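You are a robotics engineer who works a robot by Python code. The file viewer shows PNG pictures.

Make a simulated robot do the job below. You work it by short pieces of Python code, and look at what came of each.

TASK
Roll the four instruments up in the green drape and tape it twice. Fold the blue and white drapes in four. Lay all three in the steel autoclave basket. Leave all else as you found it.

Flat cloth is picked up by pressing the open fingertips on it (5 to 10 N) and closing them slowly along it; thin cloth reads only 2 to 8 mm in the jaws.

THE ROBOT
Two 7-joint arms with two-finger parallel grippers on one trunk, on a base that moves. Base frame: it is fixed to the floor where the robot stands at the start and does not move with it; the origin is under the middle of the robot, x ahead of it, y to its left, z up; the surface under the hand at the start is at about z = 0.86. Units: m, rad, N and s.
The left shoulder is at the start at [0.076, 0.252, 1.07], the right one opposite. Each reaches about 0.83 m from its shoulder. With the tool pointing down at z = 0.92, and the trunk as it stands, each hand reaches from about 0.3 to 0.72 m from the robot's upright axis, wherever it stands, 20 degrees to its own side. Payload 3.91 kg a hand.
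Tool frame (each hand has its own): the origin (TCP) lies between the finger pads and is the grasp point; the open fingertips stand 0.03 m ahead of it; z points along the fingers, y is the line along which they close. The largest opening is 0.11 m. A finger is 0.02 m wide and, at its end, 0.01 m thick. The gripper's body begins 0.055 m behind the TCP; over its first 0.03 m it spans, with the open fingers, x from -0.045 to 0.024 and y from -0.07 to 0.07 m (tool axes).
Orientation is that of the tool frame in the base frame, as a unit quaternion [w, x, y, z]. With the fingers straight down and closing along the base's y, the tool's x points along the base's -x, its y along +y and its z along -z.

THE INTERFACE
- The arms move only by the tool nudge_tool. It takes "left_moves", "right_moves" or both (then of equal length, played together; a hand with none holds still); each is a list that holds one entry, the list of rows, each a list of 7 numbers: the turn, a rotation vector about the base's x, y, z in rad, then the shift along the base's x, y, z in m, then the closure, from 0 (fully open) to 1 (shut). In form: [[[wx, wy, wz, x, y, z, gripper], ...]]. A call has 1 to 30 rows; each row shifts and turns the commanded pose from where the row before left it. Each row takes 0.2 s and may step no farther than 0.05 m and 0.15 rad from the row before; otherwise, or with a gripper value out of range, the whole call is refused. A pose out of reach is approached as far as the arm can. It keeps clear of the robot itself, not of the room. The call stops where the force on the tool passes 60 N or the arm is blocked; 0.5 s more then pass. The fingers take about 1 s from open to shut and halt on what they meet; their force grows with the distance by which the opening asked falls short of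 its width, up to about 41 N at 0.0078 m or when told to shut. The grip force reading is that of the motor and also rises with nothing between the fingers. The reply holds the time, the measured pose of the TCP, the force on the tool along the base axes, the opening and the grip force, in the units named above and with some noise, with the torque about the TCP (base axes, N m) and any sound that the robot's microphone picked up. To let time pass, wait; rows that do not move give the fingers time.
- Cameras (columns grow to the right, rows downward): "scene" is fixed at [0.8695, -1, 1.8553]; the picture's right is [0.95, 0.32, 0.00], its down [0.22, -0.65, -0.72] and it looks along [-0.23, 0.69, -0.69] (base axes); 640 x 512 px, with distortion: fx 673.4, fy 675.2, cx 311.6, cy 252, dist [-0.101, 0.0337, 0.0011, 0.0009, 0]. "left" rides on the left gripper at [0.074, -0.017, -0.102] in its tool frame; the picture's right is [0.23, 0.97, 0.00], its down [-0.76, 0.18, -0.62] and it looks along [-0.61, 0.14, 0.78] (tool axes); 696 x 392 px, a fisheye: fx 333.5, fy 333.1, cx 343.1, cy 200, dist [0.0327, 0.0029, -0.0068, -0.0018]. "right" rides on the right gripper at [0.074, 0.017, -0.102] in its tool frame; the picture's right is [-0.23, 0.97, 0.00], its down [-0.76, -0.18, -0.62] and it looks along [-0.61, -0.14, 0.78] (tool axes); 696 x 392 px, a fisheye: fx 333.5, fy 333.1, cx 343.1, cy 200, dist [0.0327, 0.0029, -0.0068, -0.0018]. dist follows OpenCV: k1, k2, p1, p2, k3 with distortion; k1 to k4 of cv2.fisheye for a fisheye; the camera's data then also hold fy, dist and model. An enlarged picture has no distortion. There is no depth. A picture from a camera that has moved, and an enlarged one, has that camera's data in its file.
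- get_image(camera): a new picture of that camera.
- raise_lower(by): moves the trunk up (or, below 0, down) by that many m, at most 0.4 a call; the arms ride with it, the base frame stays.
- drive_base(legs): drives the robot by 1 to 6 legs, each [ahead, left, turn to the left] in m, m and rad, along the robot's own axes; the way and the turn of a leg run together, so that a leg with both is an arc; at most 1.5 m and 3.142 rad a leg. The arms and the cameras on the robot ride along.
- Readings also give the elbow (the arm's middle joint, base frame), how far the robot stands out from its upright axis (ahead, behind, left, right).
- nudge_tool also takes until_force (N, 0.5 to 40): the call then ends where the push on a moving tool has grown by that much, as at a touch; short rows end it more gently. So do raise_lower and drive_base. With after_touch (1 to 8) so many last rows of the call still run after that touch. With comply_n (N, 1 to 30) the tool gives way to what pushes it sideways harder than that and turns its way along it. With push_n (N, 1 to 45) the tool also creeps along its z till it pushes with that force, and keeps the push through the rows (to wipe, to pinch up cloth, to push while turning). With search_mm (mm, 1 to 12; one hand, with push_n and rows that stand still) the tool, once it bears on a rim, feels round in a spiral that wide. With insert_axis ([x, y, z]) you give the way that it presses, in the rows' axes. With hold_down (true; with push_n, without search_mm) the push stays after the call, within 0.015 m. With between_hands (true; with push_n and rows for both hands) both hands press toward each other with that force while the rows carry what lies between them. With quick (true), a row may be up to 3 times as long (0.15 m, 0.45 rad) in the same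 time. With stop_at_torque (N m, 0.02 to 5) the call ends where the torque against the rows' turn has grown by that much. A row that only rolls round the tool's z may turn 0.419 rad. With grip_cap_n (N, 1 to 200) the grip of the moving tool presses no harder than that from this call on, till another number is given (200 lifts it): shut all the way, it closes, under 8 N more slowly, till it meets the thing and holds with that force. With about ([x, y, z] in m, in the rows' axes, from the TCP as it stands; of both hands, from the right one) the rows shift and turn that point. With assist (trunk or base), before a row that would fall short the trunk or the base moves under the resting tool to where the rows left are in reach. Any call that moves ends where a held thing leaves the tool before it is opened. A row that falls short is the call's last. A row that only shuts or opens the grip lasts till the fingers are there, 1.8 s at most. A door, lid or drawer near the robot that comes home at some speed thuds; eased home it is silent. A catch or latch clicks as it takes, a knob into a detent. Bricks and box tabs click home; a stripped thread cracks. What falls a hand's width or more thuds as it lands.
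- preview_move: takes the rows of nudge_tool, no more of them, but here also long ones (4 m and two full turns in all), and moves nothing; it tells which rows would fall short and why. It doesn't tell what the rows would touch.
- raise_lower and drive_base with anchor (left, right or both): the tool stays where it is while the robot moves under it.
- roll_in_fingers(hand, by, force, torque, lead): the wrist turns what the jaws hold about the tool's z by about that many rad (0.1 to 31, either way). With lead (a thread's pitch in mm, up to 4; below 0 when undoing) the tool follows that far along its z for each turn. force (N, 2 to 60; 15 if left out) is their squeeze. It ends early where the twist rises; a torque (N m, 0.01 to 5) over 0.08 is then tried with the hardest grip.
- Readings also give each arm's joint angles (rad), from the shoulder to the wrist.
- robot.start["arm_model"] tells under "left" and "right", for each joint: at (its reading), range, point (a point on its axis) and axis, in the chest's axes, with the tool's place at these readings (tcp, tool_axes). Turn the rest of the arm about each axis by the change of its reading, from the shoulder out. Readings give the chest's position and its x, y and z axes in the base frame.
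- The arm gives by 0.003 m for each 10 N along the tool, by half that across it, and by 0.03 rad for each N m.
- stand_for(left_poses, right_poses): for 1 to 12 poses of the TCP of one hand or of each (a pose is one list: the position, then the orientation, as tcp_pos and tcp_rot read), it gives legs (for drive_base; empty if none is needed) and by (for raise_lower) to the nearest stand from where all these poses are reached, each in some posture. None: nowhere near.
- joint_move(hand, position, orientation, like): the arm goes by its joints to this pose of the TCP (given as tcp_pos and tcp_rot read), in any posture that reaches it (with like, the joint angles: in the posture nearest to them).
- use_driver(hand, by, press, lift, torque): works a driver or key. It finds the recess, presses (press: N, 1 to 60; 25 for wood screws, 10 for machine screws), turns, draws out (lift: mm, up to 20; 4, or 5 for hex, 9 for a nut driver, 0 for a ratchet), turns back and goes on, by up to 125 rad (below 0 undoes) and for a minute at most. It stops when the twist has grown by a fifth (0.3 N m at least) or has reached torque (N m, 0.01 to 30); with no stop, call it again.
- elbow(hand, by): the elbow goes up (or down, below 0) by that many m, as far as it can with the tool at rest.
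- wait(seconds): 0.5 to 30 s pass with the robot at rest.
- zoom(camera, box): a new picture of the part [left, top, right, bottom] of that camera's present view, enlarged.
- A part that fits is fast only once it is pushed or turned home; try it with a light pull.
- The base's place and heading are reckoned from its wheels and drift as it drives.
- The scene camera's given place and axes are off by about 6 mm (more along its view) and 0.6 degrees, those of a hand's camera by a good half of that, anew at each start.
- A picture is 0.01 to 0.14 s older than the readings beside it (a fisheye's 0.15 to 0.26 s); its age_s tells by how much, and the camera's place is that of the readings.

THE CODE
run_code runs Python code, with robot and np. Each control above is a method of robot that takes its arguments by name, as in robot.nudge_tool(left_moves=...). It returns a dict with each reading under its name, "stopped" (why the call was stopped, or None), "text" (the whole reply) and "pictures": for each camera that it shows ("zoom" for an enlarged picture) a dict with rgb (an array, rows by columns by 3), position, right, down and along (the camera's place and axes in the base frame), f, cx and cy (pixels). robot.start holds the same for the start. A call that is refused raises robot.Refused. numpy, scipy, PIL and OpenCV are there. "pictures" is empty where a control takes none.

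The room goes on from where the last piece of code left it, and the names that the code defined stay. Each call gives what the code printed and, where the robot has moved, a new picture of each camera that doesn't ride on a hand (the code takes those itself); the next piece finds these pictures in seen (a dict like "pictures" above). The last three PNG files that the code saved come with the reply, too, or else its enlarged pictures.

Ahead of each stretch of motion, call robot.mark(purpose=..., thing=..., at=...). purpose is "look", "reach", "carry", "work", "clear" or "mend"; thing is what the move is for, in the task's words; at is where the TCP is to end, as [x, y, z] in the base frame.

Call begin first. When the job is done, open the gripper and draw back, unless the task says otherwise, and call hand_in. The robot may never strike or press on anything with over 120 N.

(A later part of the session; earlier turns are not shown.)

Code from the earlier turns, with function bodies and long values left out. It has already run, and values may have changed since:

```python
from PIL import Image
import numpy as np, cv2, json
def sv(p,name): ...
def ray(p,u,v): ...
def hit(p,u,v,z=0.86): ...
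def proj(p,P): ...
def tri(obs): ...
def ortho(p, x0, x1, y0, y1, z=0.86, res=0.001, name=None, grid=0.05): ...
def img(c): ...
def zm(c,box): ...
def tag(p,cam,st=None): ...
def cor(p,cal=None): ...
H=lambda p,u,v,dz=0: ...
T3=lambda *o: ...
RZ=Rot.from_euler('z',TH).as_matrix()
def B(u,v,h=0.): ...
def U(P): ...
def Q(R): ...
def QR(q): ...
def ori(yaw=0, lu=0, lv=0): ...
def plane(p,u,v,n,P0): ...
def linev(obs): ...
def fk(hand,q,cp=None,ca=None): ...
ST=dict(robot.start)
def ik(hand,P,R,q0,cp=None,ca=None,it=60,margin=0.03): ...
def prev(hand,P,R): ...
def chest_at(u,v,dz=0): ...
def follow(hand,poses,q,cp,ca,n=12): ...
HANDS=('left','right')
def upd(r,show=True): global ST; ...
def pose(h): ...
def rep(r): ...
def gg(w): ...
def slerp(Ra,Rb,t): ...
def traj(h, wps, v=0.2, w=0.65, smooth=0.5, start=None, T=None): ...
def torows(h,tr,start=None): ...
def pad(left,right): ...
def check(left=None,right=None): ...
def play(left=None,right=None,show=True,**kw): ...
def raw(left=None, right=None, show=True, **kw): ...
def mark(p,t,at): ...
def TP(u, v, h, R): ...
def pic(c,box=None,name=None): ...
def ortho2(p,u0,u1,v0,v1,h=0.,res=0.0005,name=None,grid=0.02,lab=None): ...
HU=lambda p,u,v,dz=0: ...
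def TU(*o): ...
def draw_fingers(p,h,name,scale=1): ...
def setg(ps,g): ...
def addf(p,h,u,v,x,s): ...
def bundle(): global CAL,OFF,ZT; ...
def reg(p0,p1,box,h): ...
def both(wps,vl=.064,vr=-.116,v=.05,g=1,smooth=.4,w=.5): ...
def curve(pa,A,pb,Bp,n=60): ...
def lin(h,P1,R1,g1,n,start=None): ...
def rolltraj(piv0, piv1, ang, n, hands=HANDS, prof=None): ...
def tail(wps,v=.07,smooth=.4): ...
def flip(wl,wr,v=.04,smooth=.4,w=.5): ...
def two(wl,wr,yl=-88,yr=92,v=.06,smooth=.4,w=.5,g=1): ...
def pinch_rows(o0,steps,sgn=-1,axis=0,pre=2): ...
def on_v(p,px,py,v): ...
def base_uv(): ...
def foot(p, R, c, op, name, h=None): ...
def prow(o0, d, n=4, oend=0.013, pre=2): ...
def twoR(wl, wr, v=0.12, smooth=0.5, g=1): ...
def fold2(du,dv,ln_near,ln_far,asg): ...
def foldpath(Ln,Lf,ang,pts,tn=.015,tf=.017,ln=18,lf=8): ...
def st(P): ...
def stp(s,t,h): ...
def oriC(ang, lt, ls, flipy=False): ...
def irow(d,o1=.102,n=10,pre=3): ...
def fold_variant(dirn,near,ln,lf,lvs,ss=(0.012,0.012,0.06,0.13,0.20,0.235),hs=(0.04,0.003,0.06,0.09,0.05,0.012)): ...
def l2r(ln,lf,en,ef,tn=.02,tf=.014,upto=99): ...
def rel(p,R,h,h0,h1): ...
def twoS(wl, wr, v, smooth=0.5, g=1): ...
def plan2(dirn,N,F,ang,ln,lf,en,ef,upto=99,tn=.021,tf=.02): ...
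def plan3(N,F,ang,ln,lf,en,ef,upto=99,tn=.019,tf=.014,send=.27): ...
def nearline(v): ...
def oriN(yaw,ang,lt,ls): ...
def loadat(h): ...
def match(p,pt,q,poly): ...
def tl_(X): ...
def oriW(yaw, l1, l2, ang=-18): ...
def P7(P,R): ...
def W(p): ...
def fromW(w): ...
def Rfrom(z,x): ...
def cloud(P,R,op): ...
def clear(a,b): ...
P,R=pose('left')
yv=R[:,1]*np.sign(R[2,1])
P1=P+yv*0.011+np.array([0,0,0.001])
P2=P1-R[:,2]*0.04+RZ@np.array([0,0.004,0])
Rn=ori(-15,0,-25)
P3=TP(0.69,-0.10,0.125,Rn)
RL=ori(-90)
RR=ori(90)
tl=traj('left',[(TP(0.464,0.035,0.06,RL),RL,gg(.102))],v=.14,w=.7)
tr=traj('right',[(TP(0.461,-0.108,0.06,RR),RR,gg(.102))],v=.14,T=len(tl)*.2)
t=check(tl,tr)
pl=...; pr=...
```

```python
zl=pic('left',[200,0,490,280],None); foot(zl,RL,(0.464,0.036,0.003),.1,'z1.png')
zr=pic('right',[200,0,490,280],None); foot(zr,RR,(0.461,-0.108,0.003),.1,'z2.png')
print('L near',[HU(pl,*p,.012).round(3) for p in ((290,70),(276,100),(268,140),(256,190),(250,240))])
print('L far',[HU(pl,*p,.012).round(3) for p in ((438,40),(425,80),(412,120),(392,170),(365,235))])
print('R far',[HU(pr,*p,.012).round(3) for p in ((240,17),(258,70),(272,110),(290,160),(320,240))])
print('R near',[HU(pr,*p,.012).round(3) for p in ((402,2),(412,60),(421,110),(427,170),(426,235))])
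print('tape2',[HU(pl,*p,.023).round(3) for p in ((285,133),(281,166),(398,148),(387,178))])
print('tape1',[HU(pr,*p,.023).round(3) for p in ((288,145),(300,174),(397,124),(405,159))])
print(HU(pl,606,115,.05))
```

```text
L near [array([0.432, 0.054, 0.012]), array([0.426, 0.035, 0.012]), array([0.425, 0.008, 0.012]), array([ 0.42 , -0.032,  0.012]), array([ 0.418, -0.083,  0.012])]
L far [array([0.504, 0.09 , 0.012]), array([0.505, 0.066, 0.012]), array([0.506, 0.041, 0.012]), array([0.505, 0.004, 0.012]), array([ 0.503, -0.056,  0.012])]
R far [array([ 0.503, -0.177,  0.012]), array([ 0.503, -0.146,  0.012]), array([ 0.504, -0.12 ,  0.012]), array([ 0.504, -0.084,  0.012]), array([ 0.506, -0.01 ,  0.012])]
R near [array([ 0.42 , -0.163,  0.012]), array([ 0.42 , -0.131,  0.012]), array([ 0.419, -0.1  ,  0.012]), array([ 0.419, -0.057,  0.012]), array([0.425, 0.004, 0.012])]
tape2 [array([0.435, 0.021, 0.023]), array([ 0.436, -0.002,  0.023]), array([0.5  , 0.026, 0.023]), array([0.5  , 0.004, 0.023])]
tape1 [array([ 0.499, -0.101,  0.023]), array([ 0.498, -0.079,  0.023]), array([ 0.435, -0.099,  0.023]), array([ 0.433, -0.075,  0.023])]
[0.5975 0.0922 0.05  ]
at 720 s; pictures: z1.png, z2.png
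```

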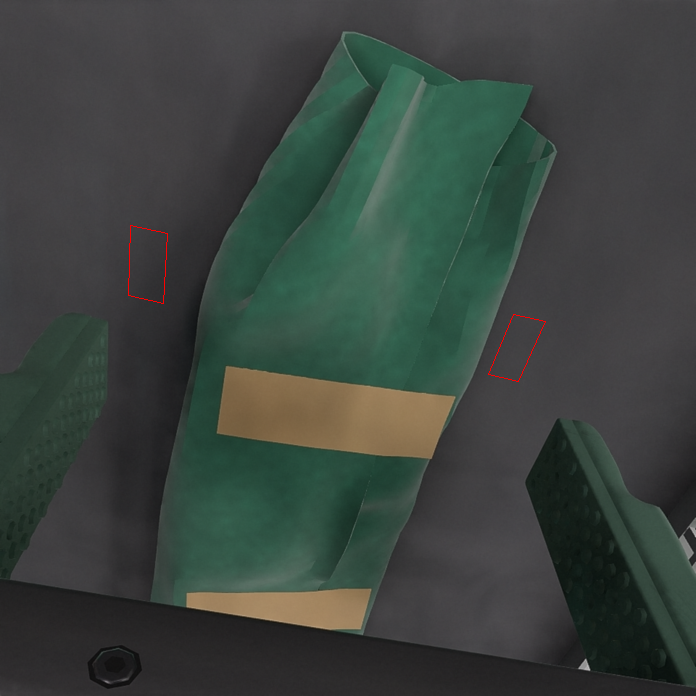

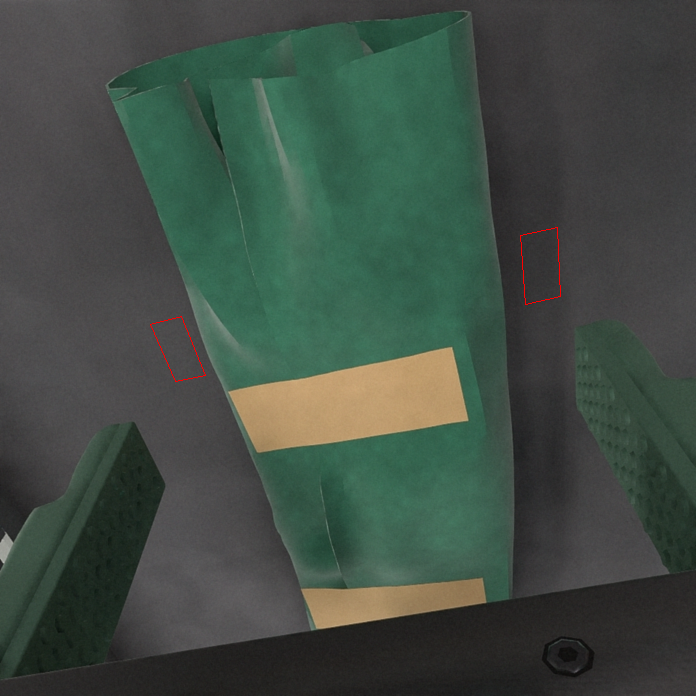

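```python
import os,time
print(sorted([(f,round(os.path.getmtime(f)-time.time())) for f in os.listdir('.') if f.endswith('.png')],key=lambda x:x[1]))
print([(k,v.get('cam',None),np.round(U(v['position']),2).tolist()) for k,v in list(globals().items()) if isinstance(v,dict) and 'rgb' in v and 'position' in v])
im=np.asarray(robot.start['pictures']['scene']['rgb']).astype(np.uint8)
Image.fromarray(im[170:340,210:380]).resize((850,850),Image.BICUBIC).save('st.png')
```

```text
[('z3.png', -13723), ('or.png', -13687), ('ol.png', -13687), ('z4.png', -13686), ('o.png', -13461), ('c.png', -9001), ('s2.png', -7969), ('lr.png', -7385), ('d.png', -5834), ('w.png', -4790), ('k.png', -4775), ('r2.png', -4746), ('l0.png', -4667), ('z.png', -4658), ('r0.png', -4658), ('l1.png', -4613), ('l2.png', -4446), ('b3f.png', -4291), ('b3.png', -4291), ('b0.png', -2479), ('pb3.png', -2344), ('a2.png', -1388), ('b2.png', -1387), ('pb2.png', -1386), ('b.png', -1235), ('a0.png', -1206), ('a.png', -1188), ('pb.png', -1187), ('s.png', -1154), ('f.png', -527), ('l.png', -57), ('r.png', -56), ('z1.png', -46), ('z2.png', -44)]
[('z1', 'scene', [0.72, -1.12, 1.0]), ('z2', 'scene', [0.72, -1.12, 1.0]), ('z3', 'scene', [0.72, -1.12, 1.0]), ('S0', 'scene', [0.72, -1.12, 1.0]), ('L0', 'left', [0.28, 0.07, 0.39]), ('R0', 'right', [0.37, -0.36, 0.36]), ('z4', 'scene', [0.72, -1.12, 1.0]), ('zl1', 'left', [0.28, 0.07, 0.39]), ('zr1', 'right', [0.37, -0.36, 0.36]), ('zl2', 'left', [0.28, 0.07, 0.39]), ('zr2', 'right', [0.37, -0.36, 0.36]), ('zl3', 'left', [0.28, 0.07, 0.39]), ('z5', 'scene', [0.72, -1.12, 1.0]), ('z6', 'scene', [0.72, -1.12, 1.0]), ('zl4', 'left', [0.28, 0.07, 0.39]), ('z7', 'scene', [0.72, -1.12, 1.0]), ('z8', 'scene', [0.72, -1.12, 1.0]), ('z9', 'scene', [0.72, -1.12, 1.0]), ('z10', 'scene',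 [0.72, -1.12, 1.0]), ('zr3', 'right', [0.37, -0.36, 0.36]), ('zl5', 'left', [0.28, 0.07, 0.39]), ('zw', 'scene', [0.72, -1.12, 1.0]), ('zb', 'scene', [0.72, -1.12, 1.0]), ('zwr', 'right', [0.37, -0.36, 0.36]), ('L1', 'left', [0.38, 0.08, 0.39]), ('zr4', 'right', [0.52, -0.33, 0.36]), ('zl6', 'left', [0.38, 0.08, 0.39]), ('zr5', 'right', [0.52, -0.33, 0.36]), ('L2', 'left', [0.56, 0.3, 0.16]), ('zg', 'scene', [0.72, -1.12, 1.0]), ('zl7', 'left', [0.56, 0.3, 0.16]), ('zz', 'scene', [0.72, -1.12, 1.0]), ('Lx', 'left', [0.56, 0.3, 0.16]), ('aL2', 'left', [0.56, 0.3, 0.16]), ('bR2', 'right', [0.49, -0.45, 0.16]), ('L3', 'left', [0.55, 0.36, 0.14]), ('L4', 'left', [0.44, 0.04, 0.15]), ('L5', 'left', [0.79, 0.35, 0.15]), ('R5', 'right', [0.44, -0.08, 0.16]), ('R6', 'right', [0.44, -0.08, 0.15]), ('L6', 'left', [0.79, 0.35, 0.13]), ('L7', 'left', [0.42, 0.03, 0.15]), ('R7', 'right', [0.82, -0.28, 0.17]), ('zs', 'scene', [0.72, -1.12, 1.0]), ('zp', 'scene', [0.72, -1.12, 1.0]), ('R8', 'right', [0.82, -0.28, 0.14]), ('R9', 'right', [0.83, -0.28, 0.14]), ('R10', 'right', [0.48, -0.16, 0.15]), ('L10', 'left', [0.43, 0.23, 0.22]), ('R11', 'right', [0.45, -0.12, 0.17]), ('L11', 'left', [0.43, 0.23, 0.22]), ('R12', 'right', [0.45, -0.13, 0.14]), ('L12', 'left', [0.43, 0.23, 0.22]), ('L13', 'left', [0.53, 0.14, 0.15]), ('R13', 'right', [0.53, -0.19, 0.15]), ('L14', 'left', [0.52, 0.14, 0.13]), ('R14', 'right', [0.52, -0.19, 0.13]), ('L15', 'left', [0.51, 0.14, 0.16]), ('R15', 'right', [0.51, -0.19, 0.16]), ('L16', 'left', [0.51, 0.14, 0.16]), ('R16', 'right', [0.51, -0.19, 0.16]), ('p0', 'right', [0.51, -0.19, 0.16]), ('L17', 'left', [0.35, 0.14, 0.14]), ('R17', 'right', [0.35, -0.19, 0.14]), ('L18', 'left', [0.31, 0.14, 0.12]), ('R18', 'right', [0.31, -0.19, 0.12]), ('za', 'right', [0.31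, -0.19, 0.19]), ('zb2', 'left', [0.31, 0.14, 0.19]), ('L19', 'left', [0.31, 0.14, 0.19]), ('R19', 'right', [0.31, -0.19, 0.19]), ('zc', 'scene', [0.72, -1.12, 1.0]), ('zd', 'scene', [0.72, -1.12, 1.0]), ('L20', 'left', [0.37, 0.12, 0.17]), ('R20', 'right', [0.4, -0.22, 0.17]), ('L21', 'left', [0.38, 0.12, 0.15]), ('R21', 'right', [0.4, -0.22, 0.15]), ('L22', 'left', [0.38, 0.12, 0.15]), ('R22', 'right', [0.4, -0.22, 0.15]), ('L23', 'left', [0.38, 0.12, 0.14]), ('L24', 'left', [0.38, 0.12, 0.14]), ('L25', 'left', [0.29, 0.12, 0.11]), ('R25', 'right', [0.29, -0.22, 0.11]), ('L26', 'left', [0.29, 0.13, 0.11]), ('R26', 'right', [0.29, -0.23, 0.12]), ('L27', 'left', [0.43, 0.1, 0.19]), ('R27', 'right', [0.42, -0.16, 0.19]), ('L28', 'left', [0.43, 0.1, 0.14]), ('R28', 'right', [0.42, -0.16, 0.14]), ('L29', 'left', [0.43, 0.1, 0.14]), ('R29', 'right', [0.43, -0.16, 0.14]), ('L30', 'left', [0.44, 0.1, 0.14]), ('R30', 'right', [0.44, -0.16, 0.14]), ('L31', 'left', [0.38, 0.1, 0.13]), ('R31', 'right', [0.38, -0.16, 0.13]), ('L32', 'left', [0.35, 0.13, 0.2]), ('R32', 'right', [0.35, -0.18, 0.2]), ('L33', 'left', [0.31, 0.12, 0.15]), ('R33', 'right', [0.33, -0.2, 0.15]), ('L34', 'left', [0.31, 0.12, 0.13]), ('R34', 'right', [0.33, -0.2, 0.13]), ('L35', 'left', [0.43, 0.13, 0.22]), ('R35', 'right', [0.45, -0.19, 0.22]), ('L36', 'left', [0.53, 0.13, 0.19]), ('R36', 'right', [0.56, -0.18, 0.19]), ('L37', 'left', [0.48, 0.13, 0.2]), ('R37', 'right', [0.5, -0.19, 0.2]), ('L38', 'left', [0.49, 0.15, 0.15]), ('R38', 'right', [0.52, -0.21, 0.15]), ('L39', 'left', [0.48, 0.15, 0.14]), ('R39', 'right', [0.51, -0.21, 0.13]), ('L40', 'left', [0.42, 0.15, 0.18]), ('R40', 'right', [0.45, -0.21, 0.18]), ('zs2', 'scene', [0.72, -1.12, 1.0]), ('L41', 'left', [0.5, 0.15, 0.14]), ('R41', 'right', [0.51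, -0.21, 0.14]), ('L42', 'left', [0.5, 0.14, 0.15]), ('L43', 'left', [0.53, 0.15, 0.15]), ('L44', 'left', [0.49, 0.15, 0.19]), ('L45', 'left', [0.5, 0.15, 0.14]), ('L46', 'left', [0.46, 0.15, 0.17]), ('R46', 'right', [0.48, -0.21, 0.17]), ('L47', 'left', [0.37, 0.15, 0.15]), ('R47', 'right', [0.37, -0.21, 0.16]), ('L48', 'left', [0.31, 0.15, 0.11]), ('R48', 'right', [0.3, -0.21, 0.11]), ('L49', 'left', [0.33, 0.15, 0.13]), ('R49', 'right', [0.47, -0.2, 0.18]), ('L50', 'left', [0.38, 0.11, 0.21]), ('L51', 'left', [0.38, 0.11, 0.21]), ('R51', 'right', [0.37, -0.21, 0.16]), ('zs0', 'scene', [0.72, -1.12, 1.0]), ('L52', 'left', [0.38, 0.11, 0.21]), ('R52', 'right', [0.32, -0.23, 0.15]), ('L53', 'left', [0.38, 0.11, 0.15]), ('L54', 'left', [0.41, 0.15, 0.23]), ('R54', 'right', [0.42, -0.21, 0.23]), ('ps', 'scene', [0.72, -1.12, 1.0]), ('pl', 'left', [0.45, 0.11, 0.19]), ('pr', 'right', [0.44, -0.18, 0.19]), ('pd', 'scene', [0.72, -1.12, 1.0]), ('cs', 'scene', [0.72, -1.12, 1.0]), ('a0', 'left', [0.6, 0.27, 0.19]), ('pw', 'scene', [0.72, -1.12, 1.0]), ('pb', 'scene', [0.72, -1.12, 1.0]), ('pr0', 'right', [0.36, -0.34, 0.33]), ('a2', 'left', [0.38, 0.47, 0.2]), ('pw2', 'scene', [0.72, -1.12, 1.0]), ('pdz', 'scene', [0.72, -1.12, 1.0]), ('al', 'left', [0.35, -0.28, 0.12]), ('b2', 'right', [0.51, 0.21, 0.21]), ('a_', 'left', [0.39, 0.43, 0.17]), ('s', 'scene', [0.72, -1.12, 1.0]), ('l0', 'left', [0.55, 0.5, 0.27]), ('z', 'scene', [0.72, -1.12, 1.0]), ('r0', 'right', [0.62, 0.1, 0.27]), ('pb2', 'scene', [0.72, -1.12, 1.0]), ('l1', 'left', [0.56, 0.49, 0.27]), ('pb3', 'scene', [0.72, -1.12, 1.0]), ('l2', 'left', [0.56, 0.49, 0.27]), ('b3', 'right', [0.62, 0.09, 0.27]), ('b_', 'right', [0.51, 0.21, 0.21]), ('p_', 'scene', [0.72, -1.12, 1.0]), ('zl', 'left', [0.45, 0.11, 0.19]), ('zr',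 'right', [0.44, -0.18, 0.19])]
at 720 s; pictures: st.png
```

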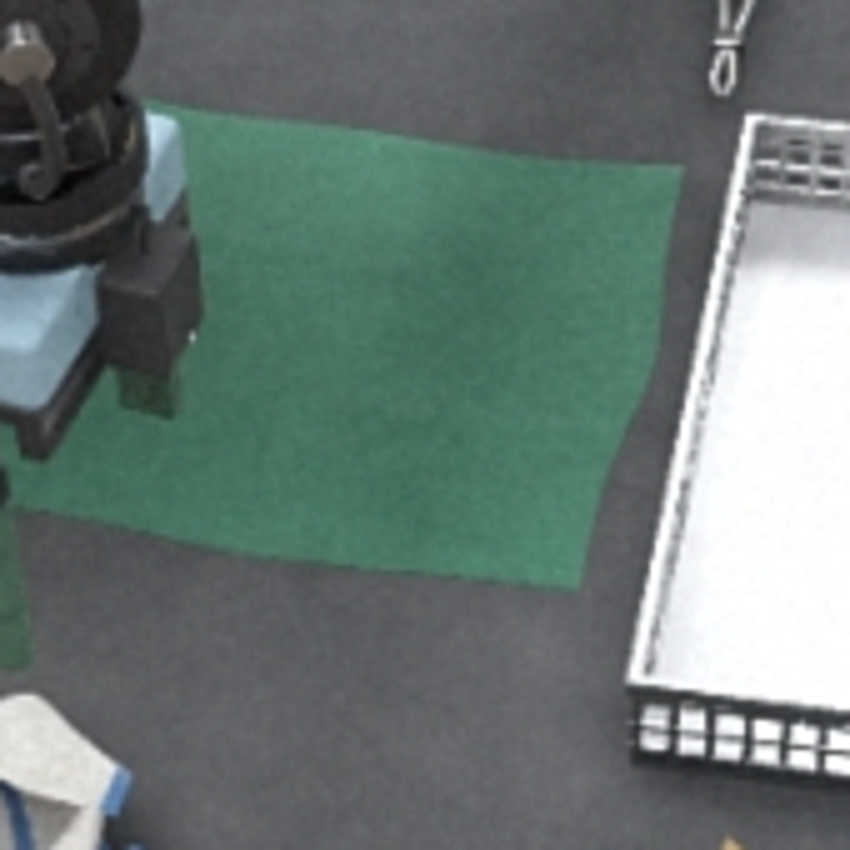

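```python
def sheet(names,fn):
    ims=[]
    for n in names:
        im=Image.fromarray(np.asarray(globals()[n]['rgb']).astype(np.uint8)); im.thumbnail((696,392)); c_=Image.new('RGB',(696,392)); c_.paste(im,(0,0)); a=np.array(c_); cv2.putText(a,n,(5,25),0,.8,(255,255,0),2); ims.append(a)
    Image.fromarray(np.vstack([np.hstack(ims[i:i+2]) for i in range(0,len(ims),2)])).save(fn)
sheet(['L12','R12','L13','R13','L31','R31'],'a.png')
sheet(['L32','R32','L33','R33','L35','R35'],'b.png')
sheet(['L38','R38','L39','R39','L40','R40'],'c.png')
```

```text
at 720 s; pictures: a.png, b.png, c.png
```

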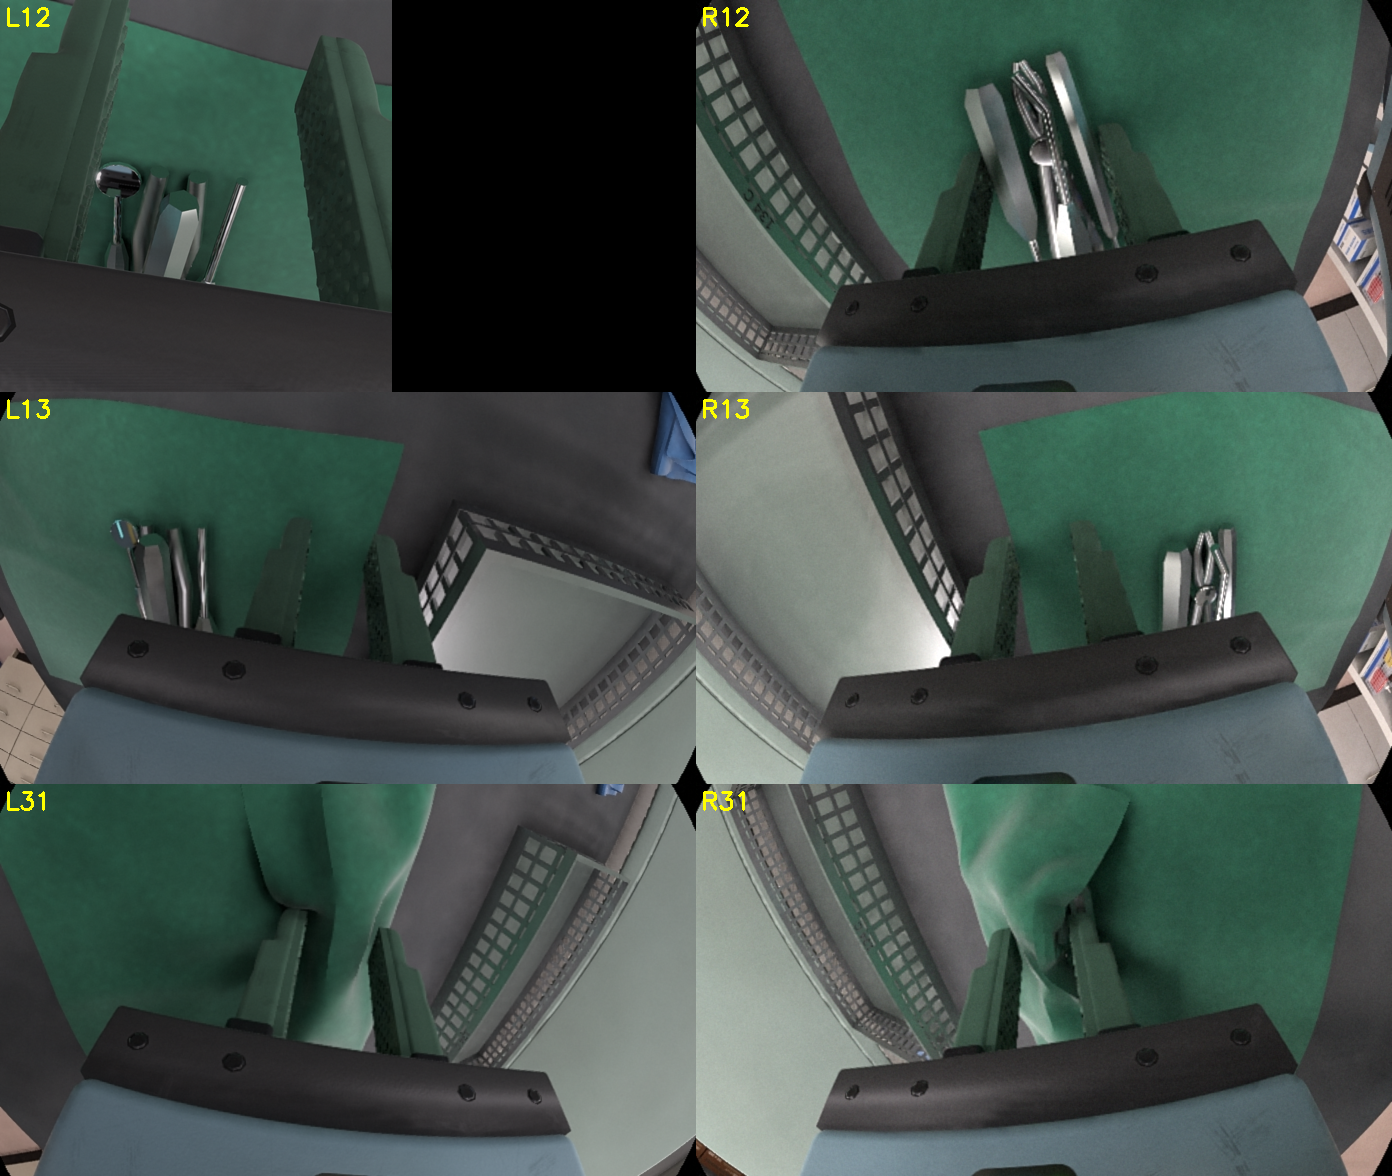

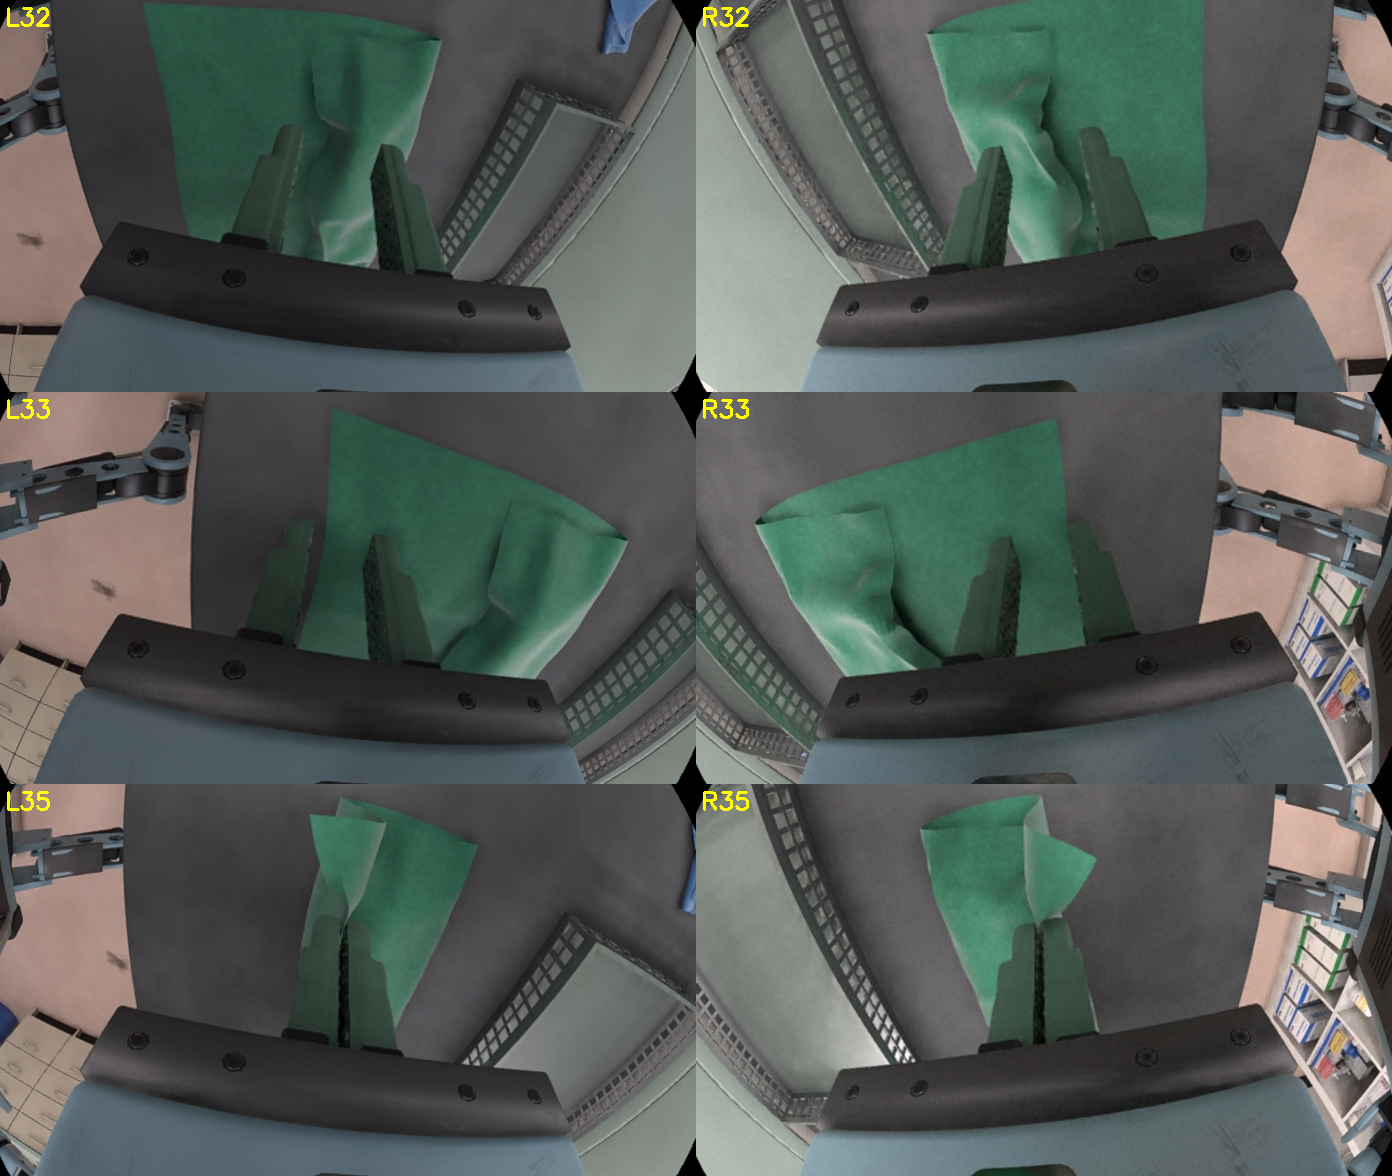

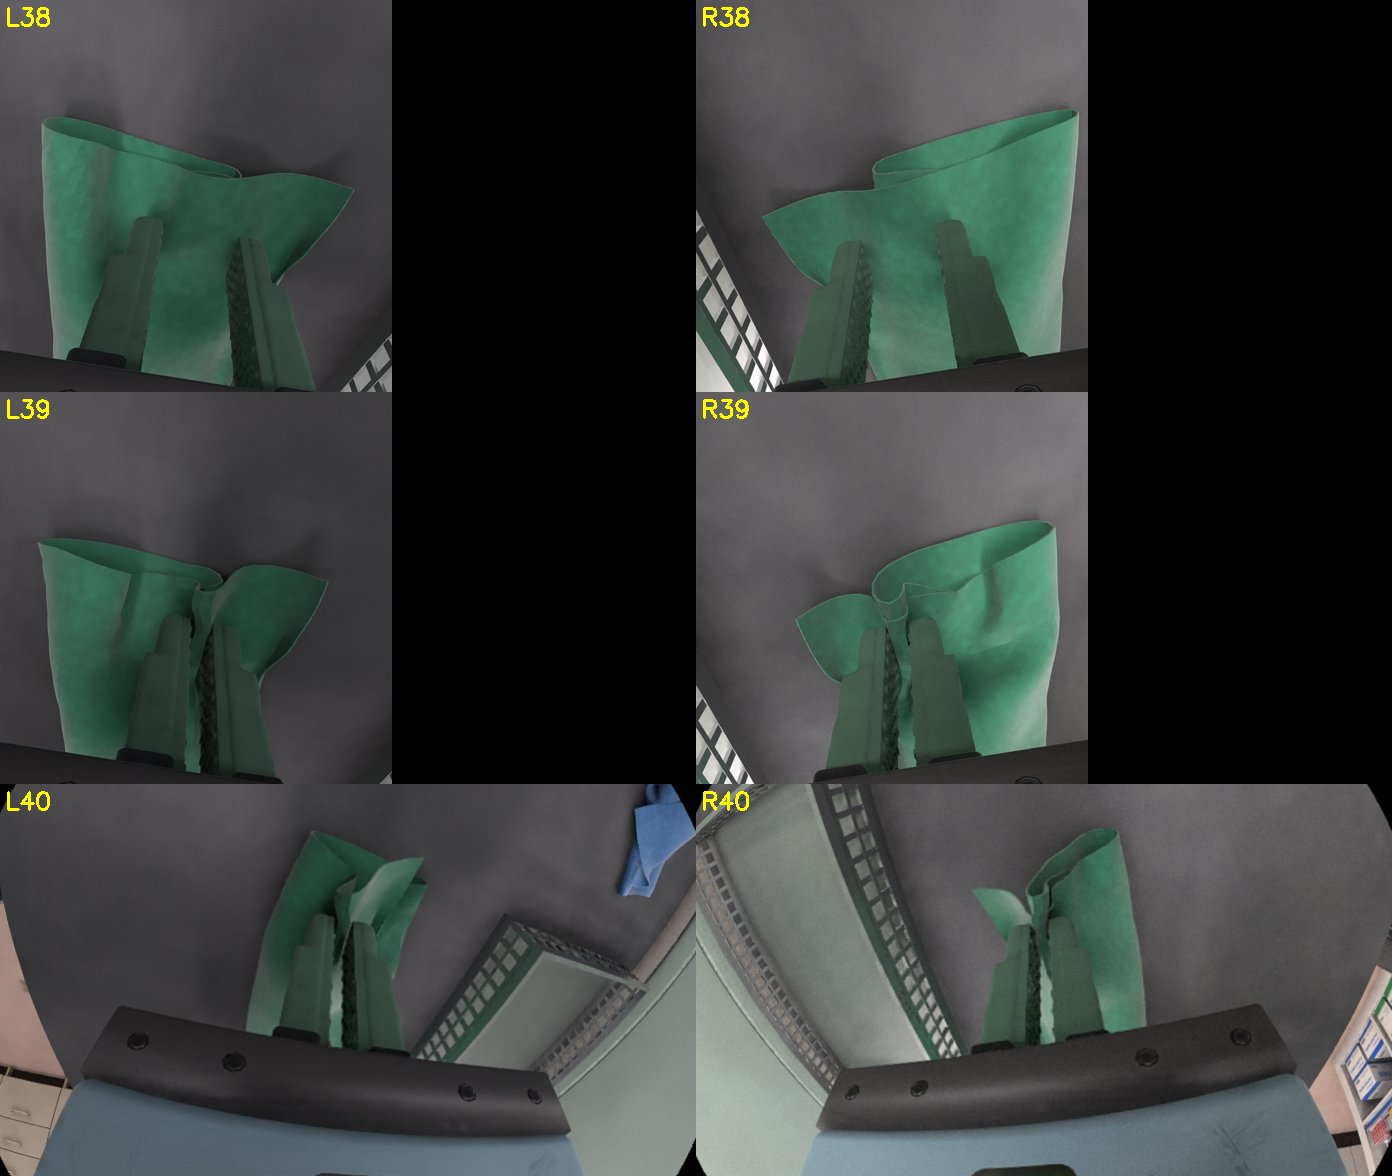

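```python
tl=traj('left',[(TP(0.4655,0.036,0.0035,RL),RL,gg(.1))],v=.06,smooth=.4)
tr=traj('right',[(TP(0.4615,-0.112,0.0025,RR),RR,gg(.1))],v=.06,smooth=.4,T=len(tl)*.2)
t=check(tl,tr);print(t,len(tl),len(tr))
mark('reach','green roll',tl[-1][0])
play(tl,tr)
F0={h:RZ.T@np.array(ST[h+'_ft_force']) for h in HANDS}; T0={h:RZ.T@np.array(ST[h+'_ft_torque']) for h in HANDS}
rows=[[0,0,0,0,0,0,gg(o)] for o in (.092,.084,.076,.068,.06)]
raw(rows,rows,grip_cap_n=11)
pl=pic('left',None,'l.png')
pr=pic('right',None,'r.png')
```

```text
every row is in reach 7 7
t 722.1 stopped: None
  left uvh [0.4651 0.0362 0.0337] tip [0.465  0.0362 0.0037] z [-0. -0. -1.] F [-0.3  0.8 -1.1] open 0.1005 gf 0.0 q [ 1.81  0.58 -1.43  2.22  1.4  -1.7   0.04]
  right uvh [ 0.4617 -0.112   0.0317] tip [ 0.4616 -0.1123  0.0017] z [-0.   -0.01 -1.  ] F [-0.5 -0.1 -0.2] open 0.1001 gf 0.0 q [ 1.96  0.39 -1.59  2.12  1.46 -1.57  0.16]
  | left joints allow a turn about the tool's z of: [2.967, -2.967]
  | right joints allow a turn about the tool's z of: [2.967, -3.142]
  | stops so far: 2, the hardest at 64 N
t 726.1 stopped: stopped in row 5 (right hand): the held thing left the tool; the commanded pose is now the measured one
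  left uvh [0.4656 0.0364 0.0339] tip [0.4656 0.0364 0.0039] z [ 0.  0. -1.] F [ 0.7  1.  -1. ] open 0.0598 gf 1.4 q [ 1.81  0.58 -1.43  2.22  1.4  -1.7   0.04]
  right uvh [ 0.4616 -0.1119  0.0323] tip [ 0.4615 -0.1121  0.0023] z [-0.   -0.01 -1.  ] F [-1.  -0.6  0. ] open 0.0592 gf 3.8 q [ 1.96  0.39 -1.59  2.12  1.46 -1.57  0.16]
  | left joints allow a turn about the tool's z of: [2.967, -2.967]
  | right joints allow a turn about the tool's z of: [2.967, -3.142]
  | stops so far: 2, the hardest at 64 N
  | stopped in row 5 (right hand): the held thing left the tool; the commanded pose is now the measured one
at 726 s; pictures: scene, l.png, r.png
```

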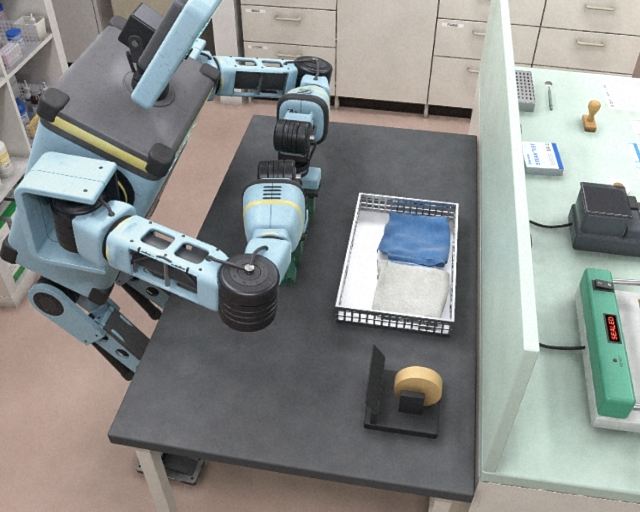

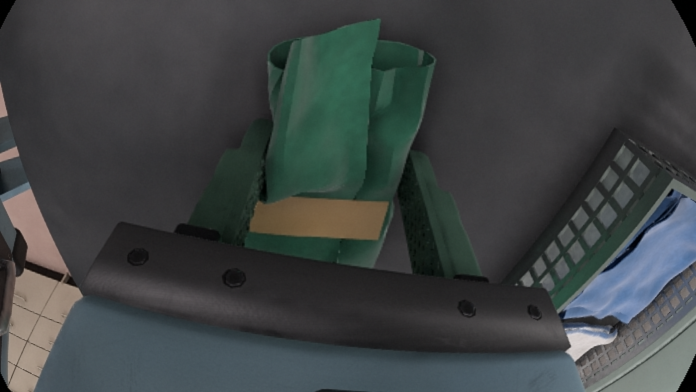

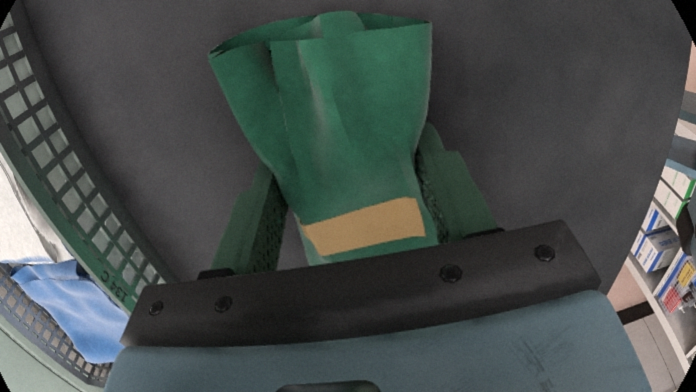

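```python
rows=[[0,0,0,0,0,0,gg(o)] for o in (.054,.048,.042,.036,.030)]
raw(rows,rows,grip_cap_n=11)
pl=pic('left',None,'l.png')
pr=pic('right',None,'r.png')
ps=pic('scene',[250,170,350,300],'z1.png')
```

```text
t 727.9 stopped: None
  left uvh [0.4662 0.0367 0.0343] tip [0.4662 0.0368 0.0043] z [ 0.  0. -1.] F [ 2.2  1.2 -0.6] open 0.0506 gf 10.2 q [ 1.81  0.58 -1.43  2.22  1.4  -1.7   0.04]
  right uvh [ 0.461  -0.112   0.0322] tip [ 0.4609 -0.1122  0.0022] z [-0.   -0.01 -1.  ] F [-2.9 -1.2 -0.1] open 0.0583 gf 9.5 q [ 1.96  0.39 -1.59  2.12  1.46 -1.57  0.15]
  | left joints allow a turn about the tool's z of: [2.967, -2.967]
  | right joints allow a turn about the tool's z of: [2.967, -3.142]
  | stops so far: 2, the hardest at 64 N
at 728 s; pictures: scene, l.png, r.png, z1.png
```

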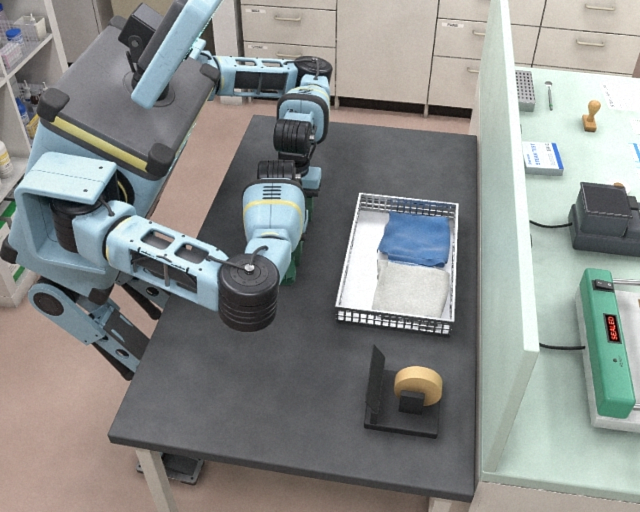

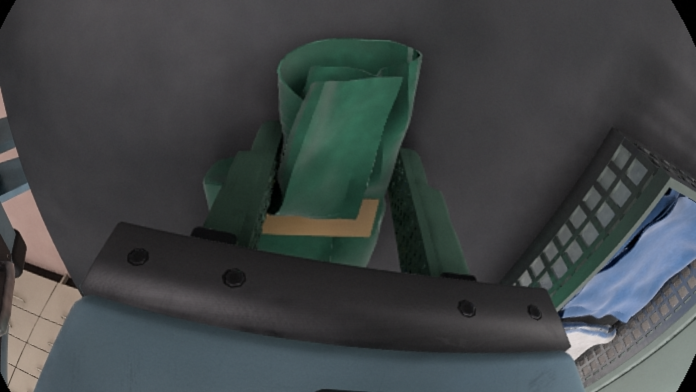

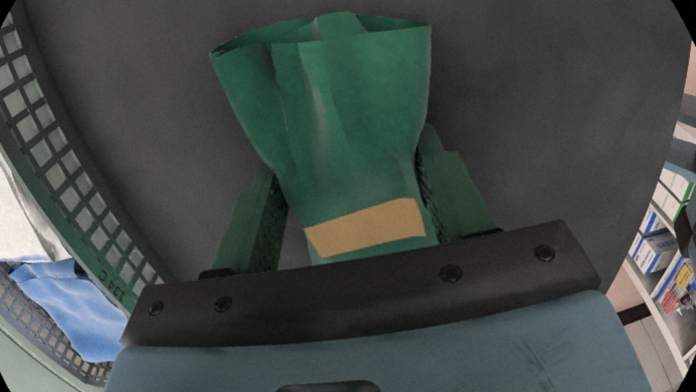

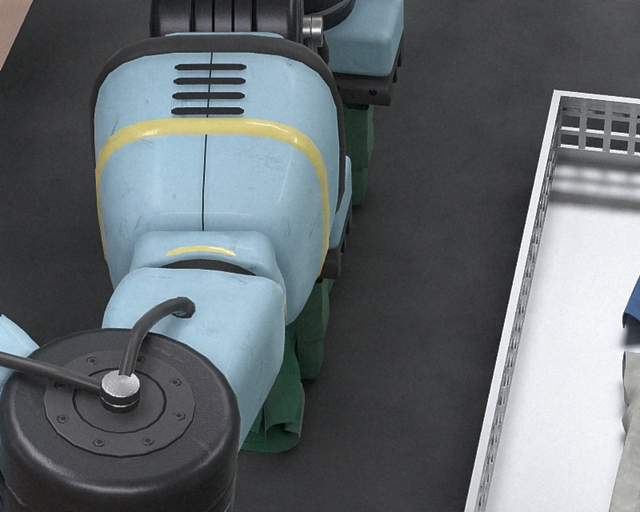

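```python
mark('carry','green roll',TP(0.662,-0.01,0.02,RL))
rows=[[0,0,0,0,0,dz,gg(.03)] for dz in (.002,.003,.004,.004,.003,0,0)]
raw(rows,rows)
for h in HANDS: print(h,loadat(h))
pl=pic('left',None,'l.png')
pr=pic('right',None,'r.png')
```

```text
t 729.5 stopped: None
  left uvh [0.4656 0.0367 0.0489] tip [0.4657 0.0368 0.0189] z [ 0.    0.01 -1.  ] F [ 2.1  3.9 -2.5] open 0.0502 gf 9.8 q [ 1.84  0.58 -1.4   2.23  1.44 -1.72  0.05]
  right uvh [ 0.4609 -0.1123  0.0475] tip [ 0.4607 -0.1126  0.0175] z [-0.   -0.01 -1.  ] F [-3.1 -3.2 -1.6] open 0.0583 gf 9.7 q [ 1.99  0.39 -1.57  2.12  1.5  -1.6   0.15]
  | left joints allow a turn about the tool's z of: [2.967, -2.967]
  | right joints allow a turn about the tool's z of: [2.793, -3.142]
  | stops so far: 2, the hardest at 64 N
left (array([ 2.4,  3.1, -1.4]), array([ 0.054, -0.048,  0.13 ]), 'load at u', np.float64(0.0163), 'v', np.float64(0.0279))
right (array([-2.6, -3.1, -1.4]), array([-0.058,  0.019,  0.22 ]), 'load at u', np.float64(-0.0418), 'v', np.float64(-0.0242))
at 730 s; pictures: scene, l.png, r.png
```

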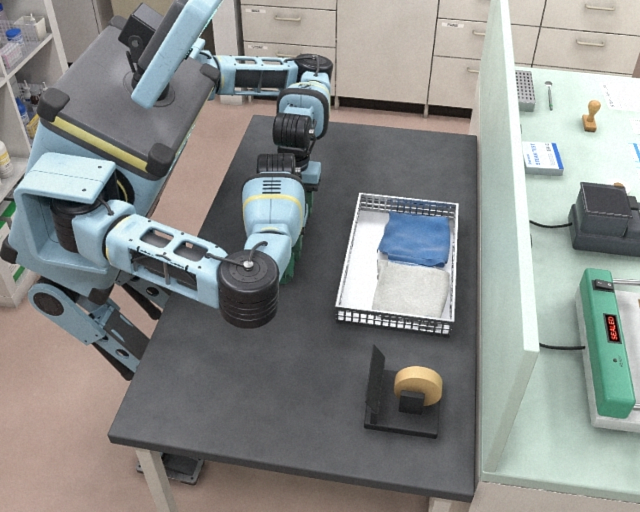

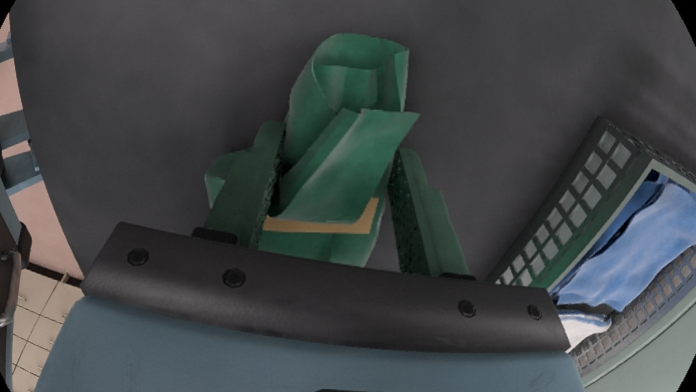

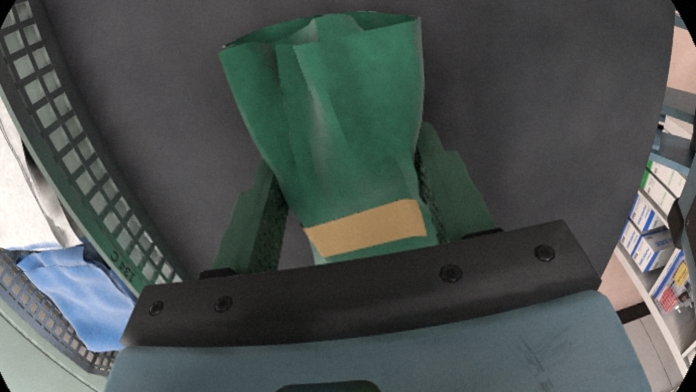

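```python
rows=[[0,0,0,0,0,dz,gg(.03)] for dz in (.003,.005,.007,.008,.008,.008,.007,.005,.003,0,0)]
raw(rows,rows)
for h in HANDS: print(h,loadat(h))
pl=pic('left',None,'l.png')
pr=pic('right',None,'r.png')
ps=pic('scene',[240,170,360,300],'z1.png')
```

```text
t 731.6 stopped: stopped in row 10 (left hand): the held thing left the tool; the commanded pose is now the measured one
  left uvh [0.4653 0.036  0.1034] tip [0.4652 0.0361 0.0734] z [-0.  0. -1.] F [-0.5  1.  -1.4] open 0.0411 gf 0.1 q [ 1.98  0.57 -1.37  2.22  1.61 -1.74  0.07]
  right uvh [ 0.462  -0.1124  0.102 ] tip [ 0.4619 -0.1125  0.072 ] z [-0.   -0.01 -1.  ] F [-0.6 -0.3 -0.3] open 0.0484 gf 0.0 q [ 2.06  0.39 -1.47  2.12  1.63 -1.66  0.16]
  | left joints allow a turn about the tool's z of: [2.967, -2.967]
  | right joints allow a turn about the tool's z of: [2.793, -3.142]
  | stops so far: 2, the hardest at 64 N
  | stopped in row 10 (left hand): the held thing left the tool; the commanded pose is now the measured one
left (array([-0.2,  0.1, -0.3]), array([-0.034, -0.025, -0.01 ]), 'load at u', np.float64(-0.1029), 'v', np.float64(0.1262))
right (array([-0. , -0.2, -0.1]), array([ 0.02 , -0.003, -0.01 ]), 'load at u', np.float64(-0.0375), 'v', np.float64(-0.2573))
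at 733 s; pictures: scene, l.png, r.png, z1.png
```

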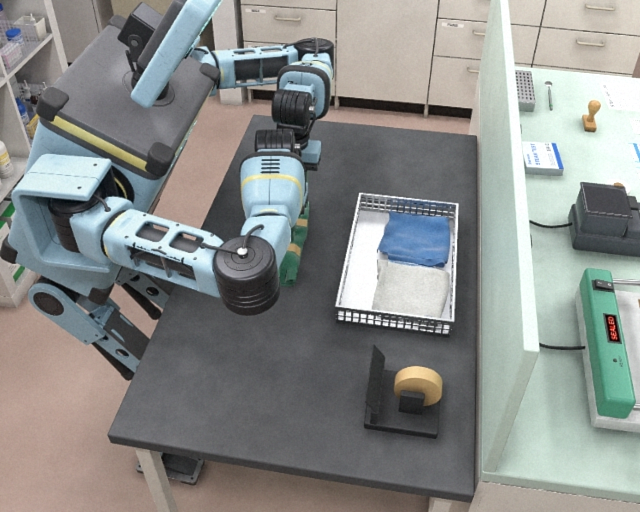

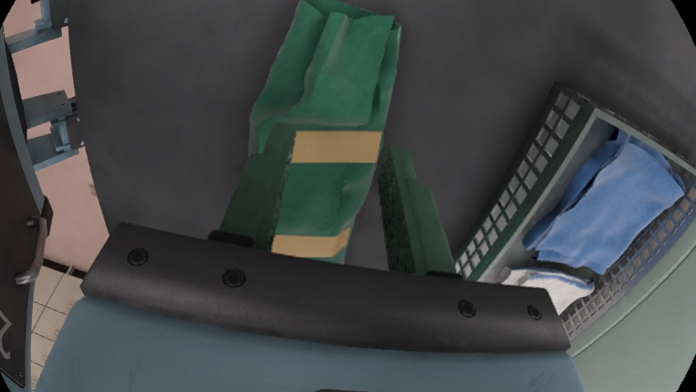

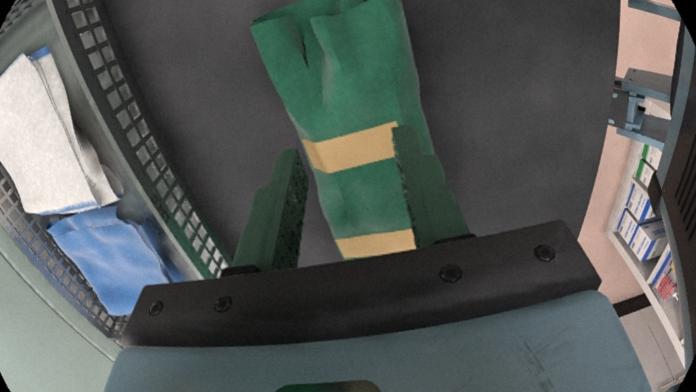

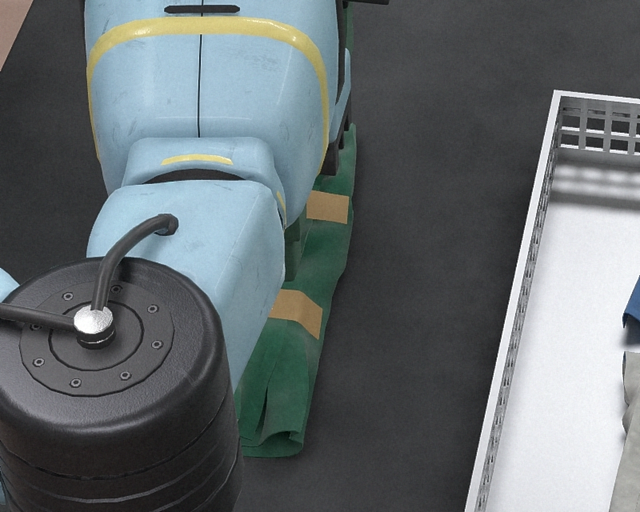

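```python
zl=pic('left',[200,0,460,260],'z1.png')
zr=pic('right',[220,0,480,260],'z2.png')
print('L near',[HU(pl,*p,.012).round(3) for p in ((299,2),(280,45),(265,85),(251,115),(249,150))])
print('L far',[HU(pl,*p,.012).round(3) for p in ((400,26),(395,70),(386,120),(372,180),(350,240))])
print('R far',[HU(pr,*p,.012).round(3) for p in ((250,22),(268,70),(290,120),(312,170),(335,240))])
print('R near',[HU(pr,*p,.012).round(3) for p in ((402,2),(413,55),(420,110),(430,150))])
```

```text
L near [array([0.429, 0.09 , 0.012]), array([0.423, 0.064, 0.012]), array([0.418, 0.037, 0.012]), array([0.411, 0.016, 0.012]), array([ 0.412, -0.01 ,  0.012])]
L far [array([0.486, 0.09 , 0.012]), array([0.491, 0.064, 0.012]), array([0.495, 0.031, 0.012]), array([ 0.499, -0.015,  0.012]), array([ 0.499, -0.077,  0.012])]
R far [array([ 0.503, -0.178,  0.012]), array([ 0.502, -0.147,  0.012]), array([ 0.499, -0.113,  0.012]), array([ 0.496, -0.073,  0.012]), array([ 0.498, -0.004,  0.012])]
R near [array([ 0.419, -0.168,  0.012]), array([ 0.418, -0.136,  0.012]), array([ 0.418, -0.101,  0.012]), array([ 0.415, -0.07 ,  0.012])]
at 733 s; pictures: z1.png, z2.png
```

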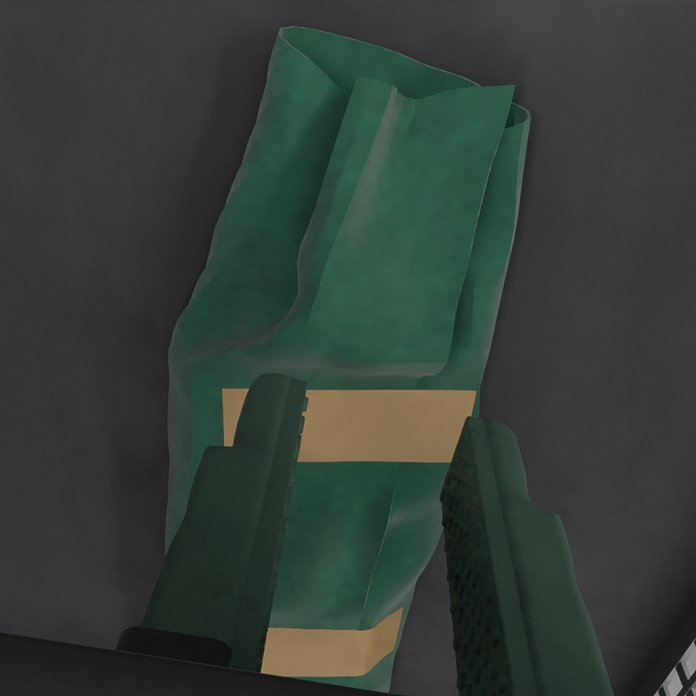

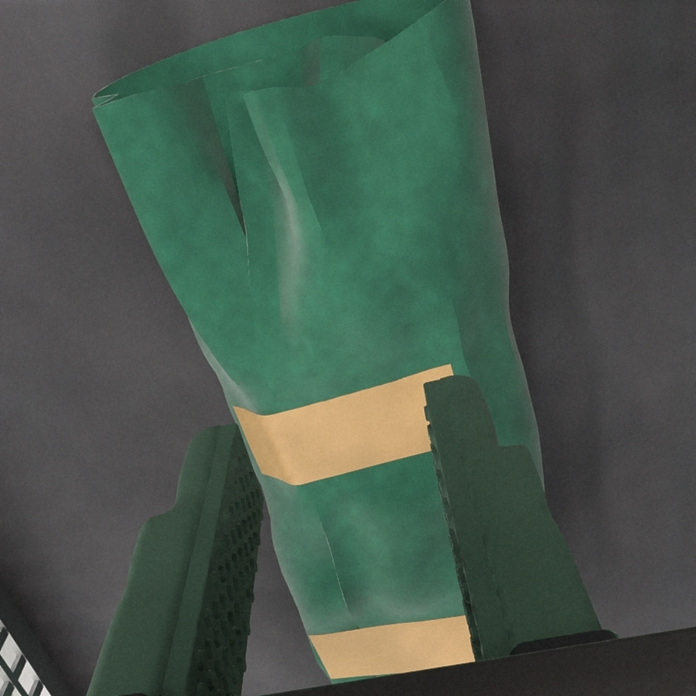

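```python
print([HU(zl,*p,.025).round(3) for p in ((358,78),(513,87),(330,75))],[HU(zl,*p,.012).round(3) for p in ((285,28),(528,112))],HU(zl,400,48,.002))
print([HU(zr,*p,.025).round(3) for p in ((245,92),(340,78),(200,78))],[HU(zr,*p,.01).round(3) for p in ((94,98),(460,0))],HU(zr,250,22,.002))
tl=traj('left',[(TP(0.457,0.064,0.05,RL),RL,gg(.098)),(TP(0.457,0.066,0.0028,RL),RL,gg(.098),.05)],v=.06,smooth=.4)
tr=traj('right',[(TP(0.460,-0.148,0.05,RR),RR,gg(.102)),(TP(0.460,-0.149,0.0015,RR),RR,gg(.102),.05)],v=.06,smooth=.4,T=len(tl)*.2)
print(check(tl,tr),len(tl),len(tr))
foot(zl,RL,(0.457,0.066,0.003),.098,'z1.png'); foot(zr,RR,(0.460,-0.149,0.003),.102,'z2.png')
```

```text
[array([0.448, 0.089, 0.025]), array([0.479, 0.095, 0.025]), array([0.442, 0.089, 0.025])] [array([0.431, 0.093, 0.012]), array([0.486, 0.09 , 0.012])] [0.4558 0.0944 0.002 ]
[array([ 0.468, -0.172,  0.025]), array([ 0.449, -0.169,  0.025]), array([ 0.476, -0.176,  0.025])] [array([ 0.503, -0.177,  0.01 ]), array([ 0.421, -0.176,  0.01 ])] [ 0.4659 -0.1819  0.002 ]
every row is in reach 10 11
at 733 s; pictures: scene, z1.png, z2.png
```

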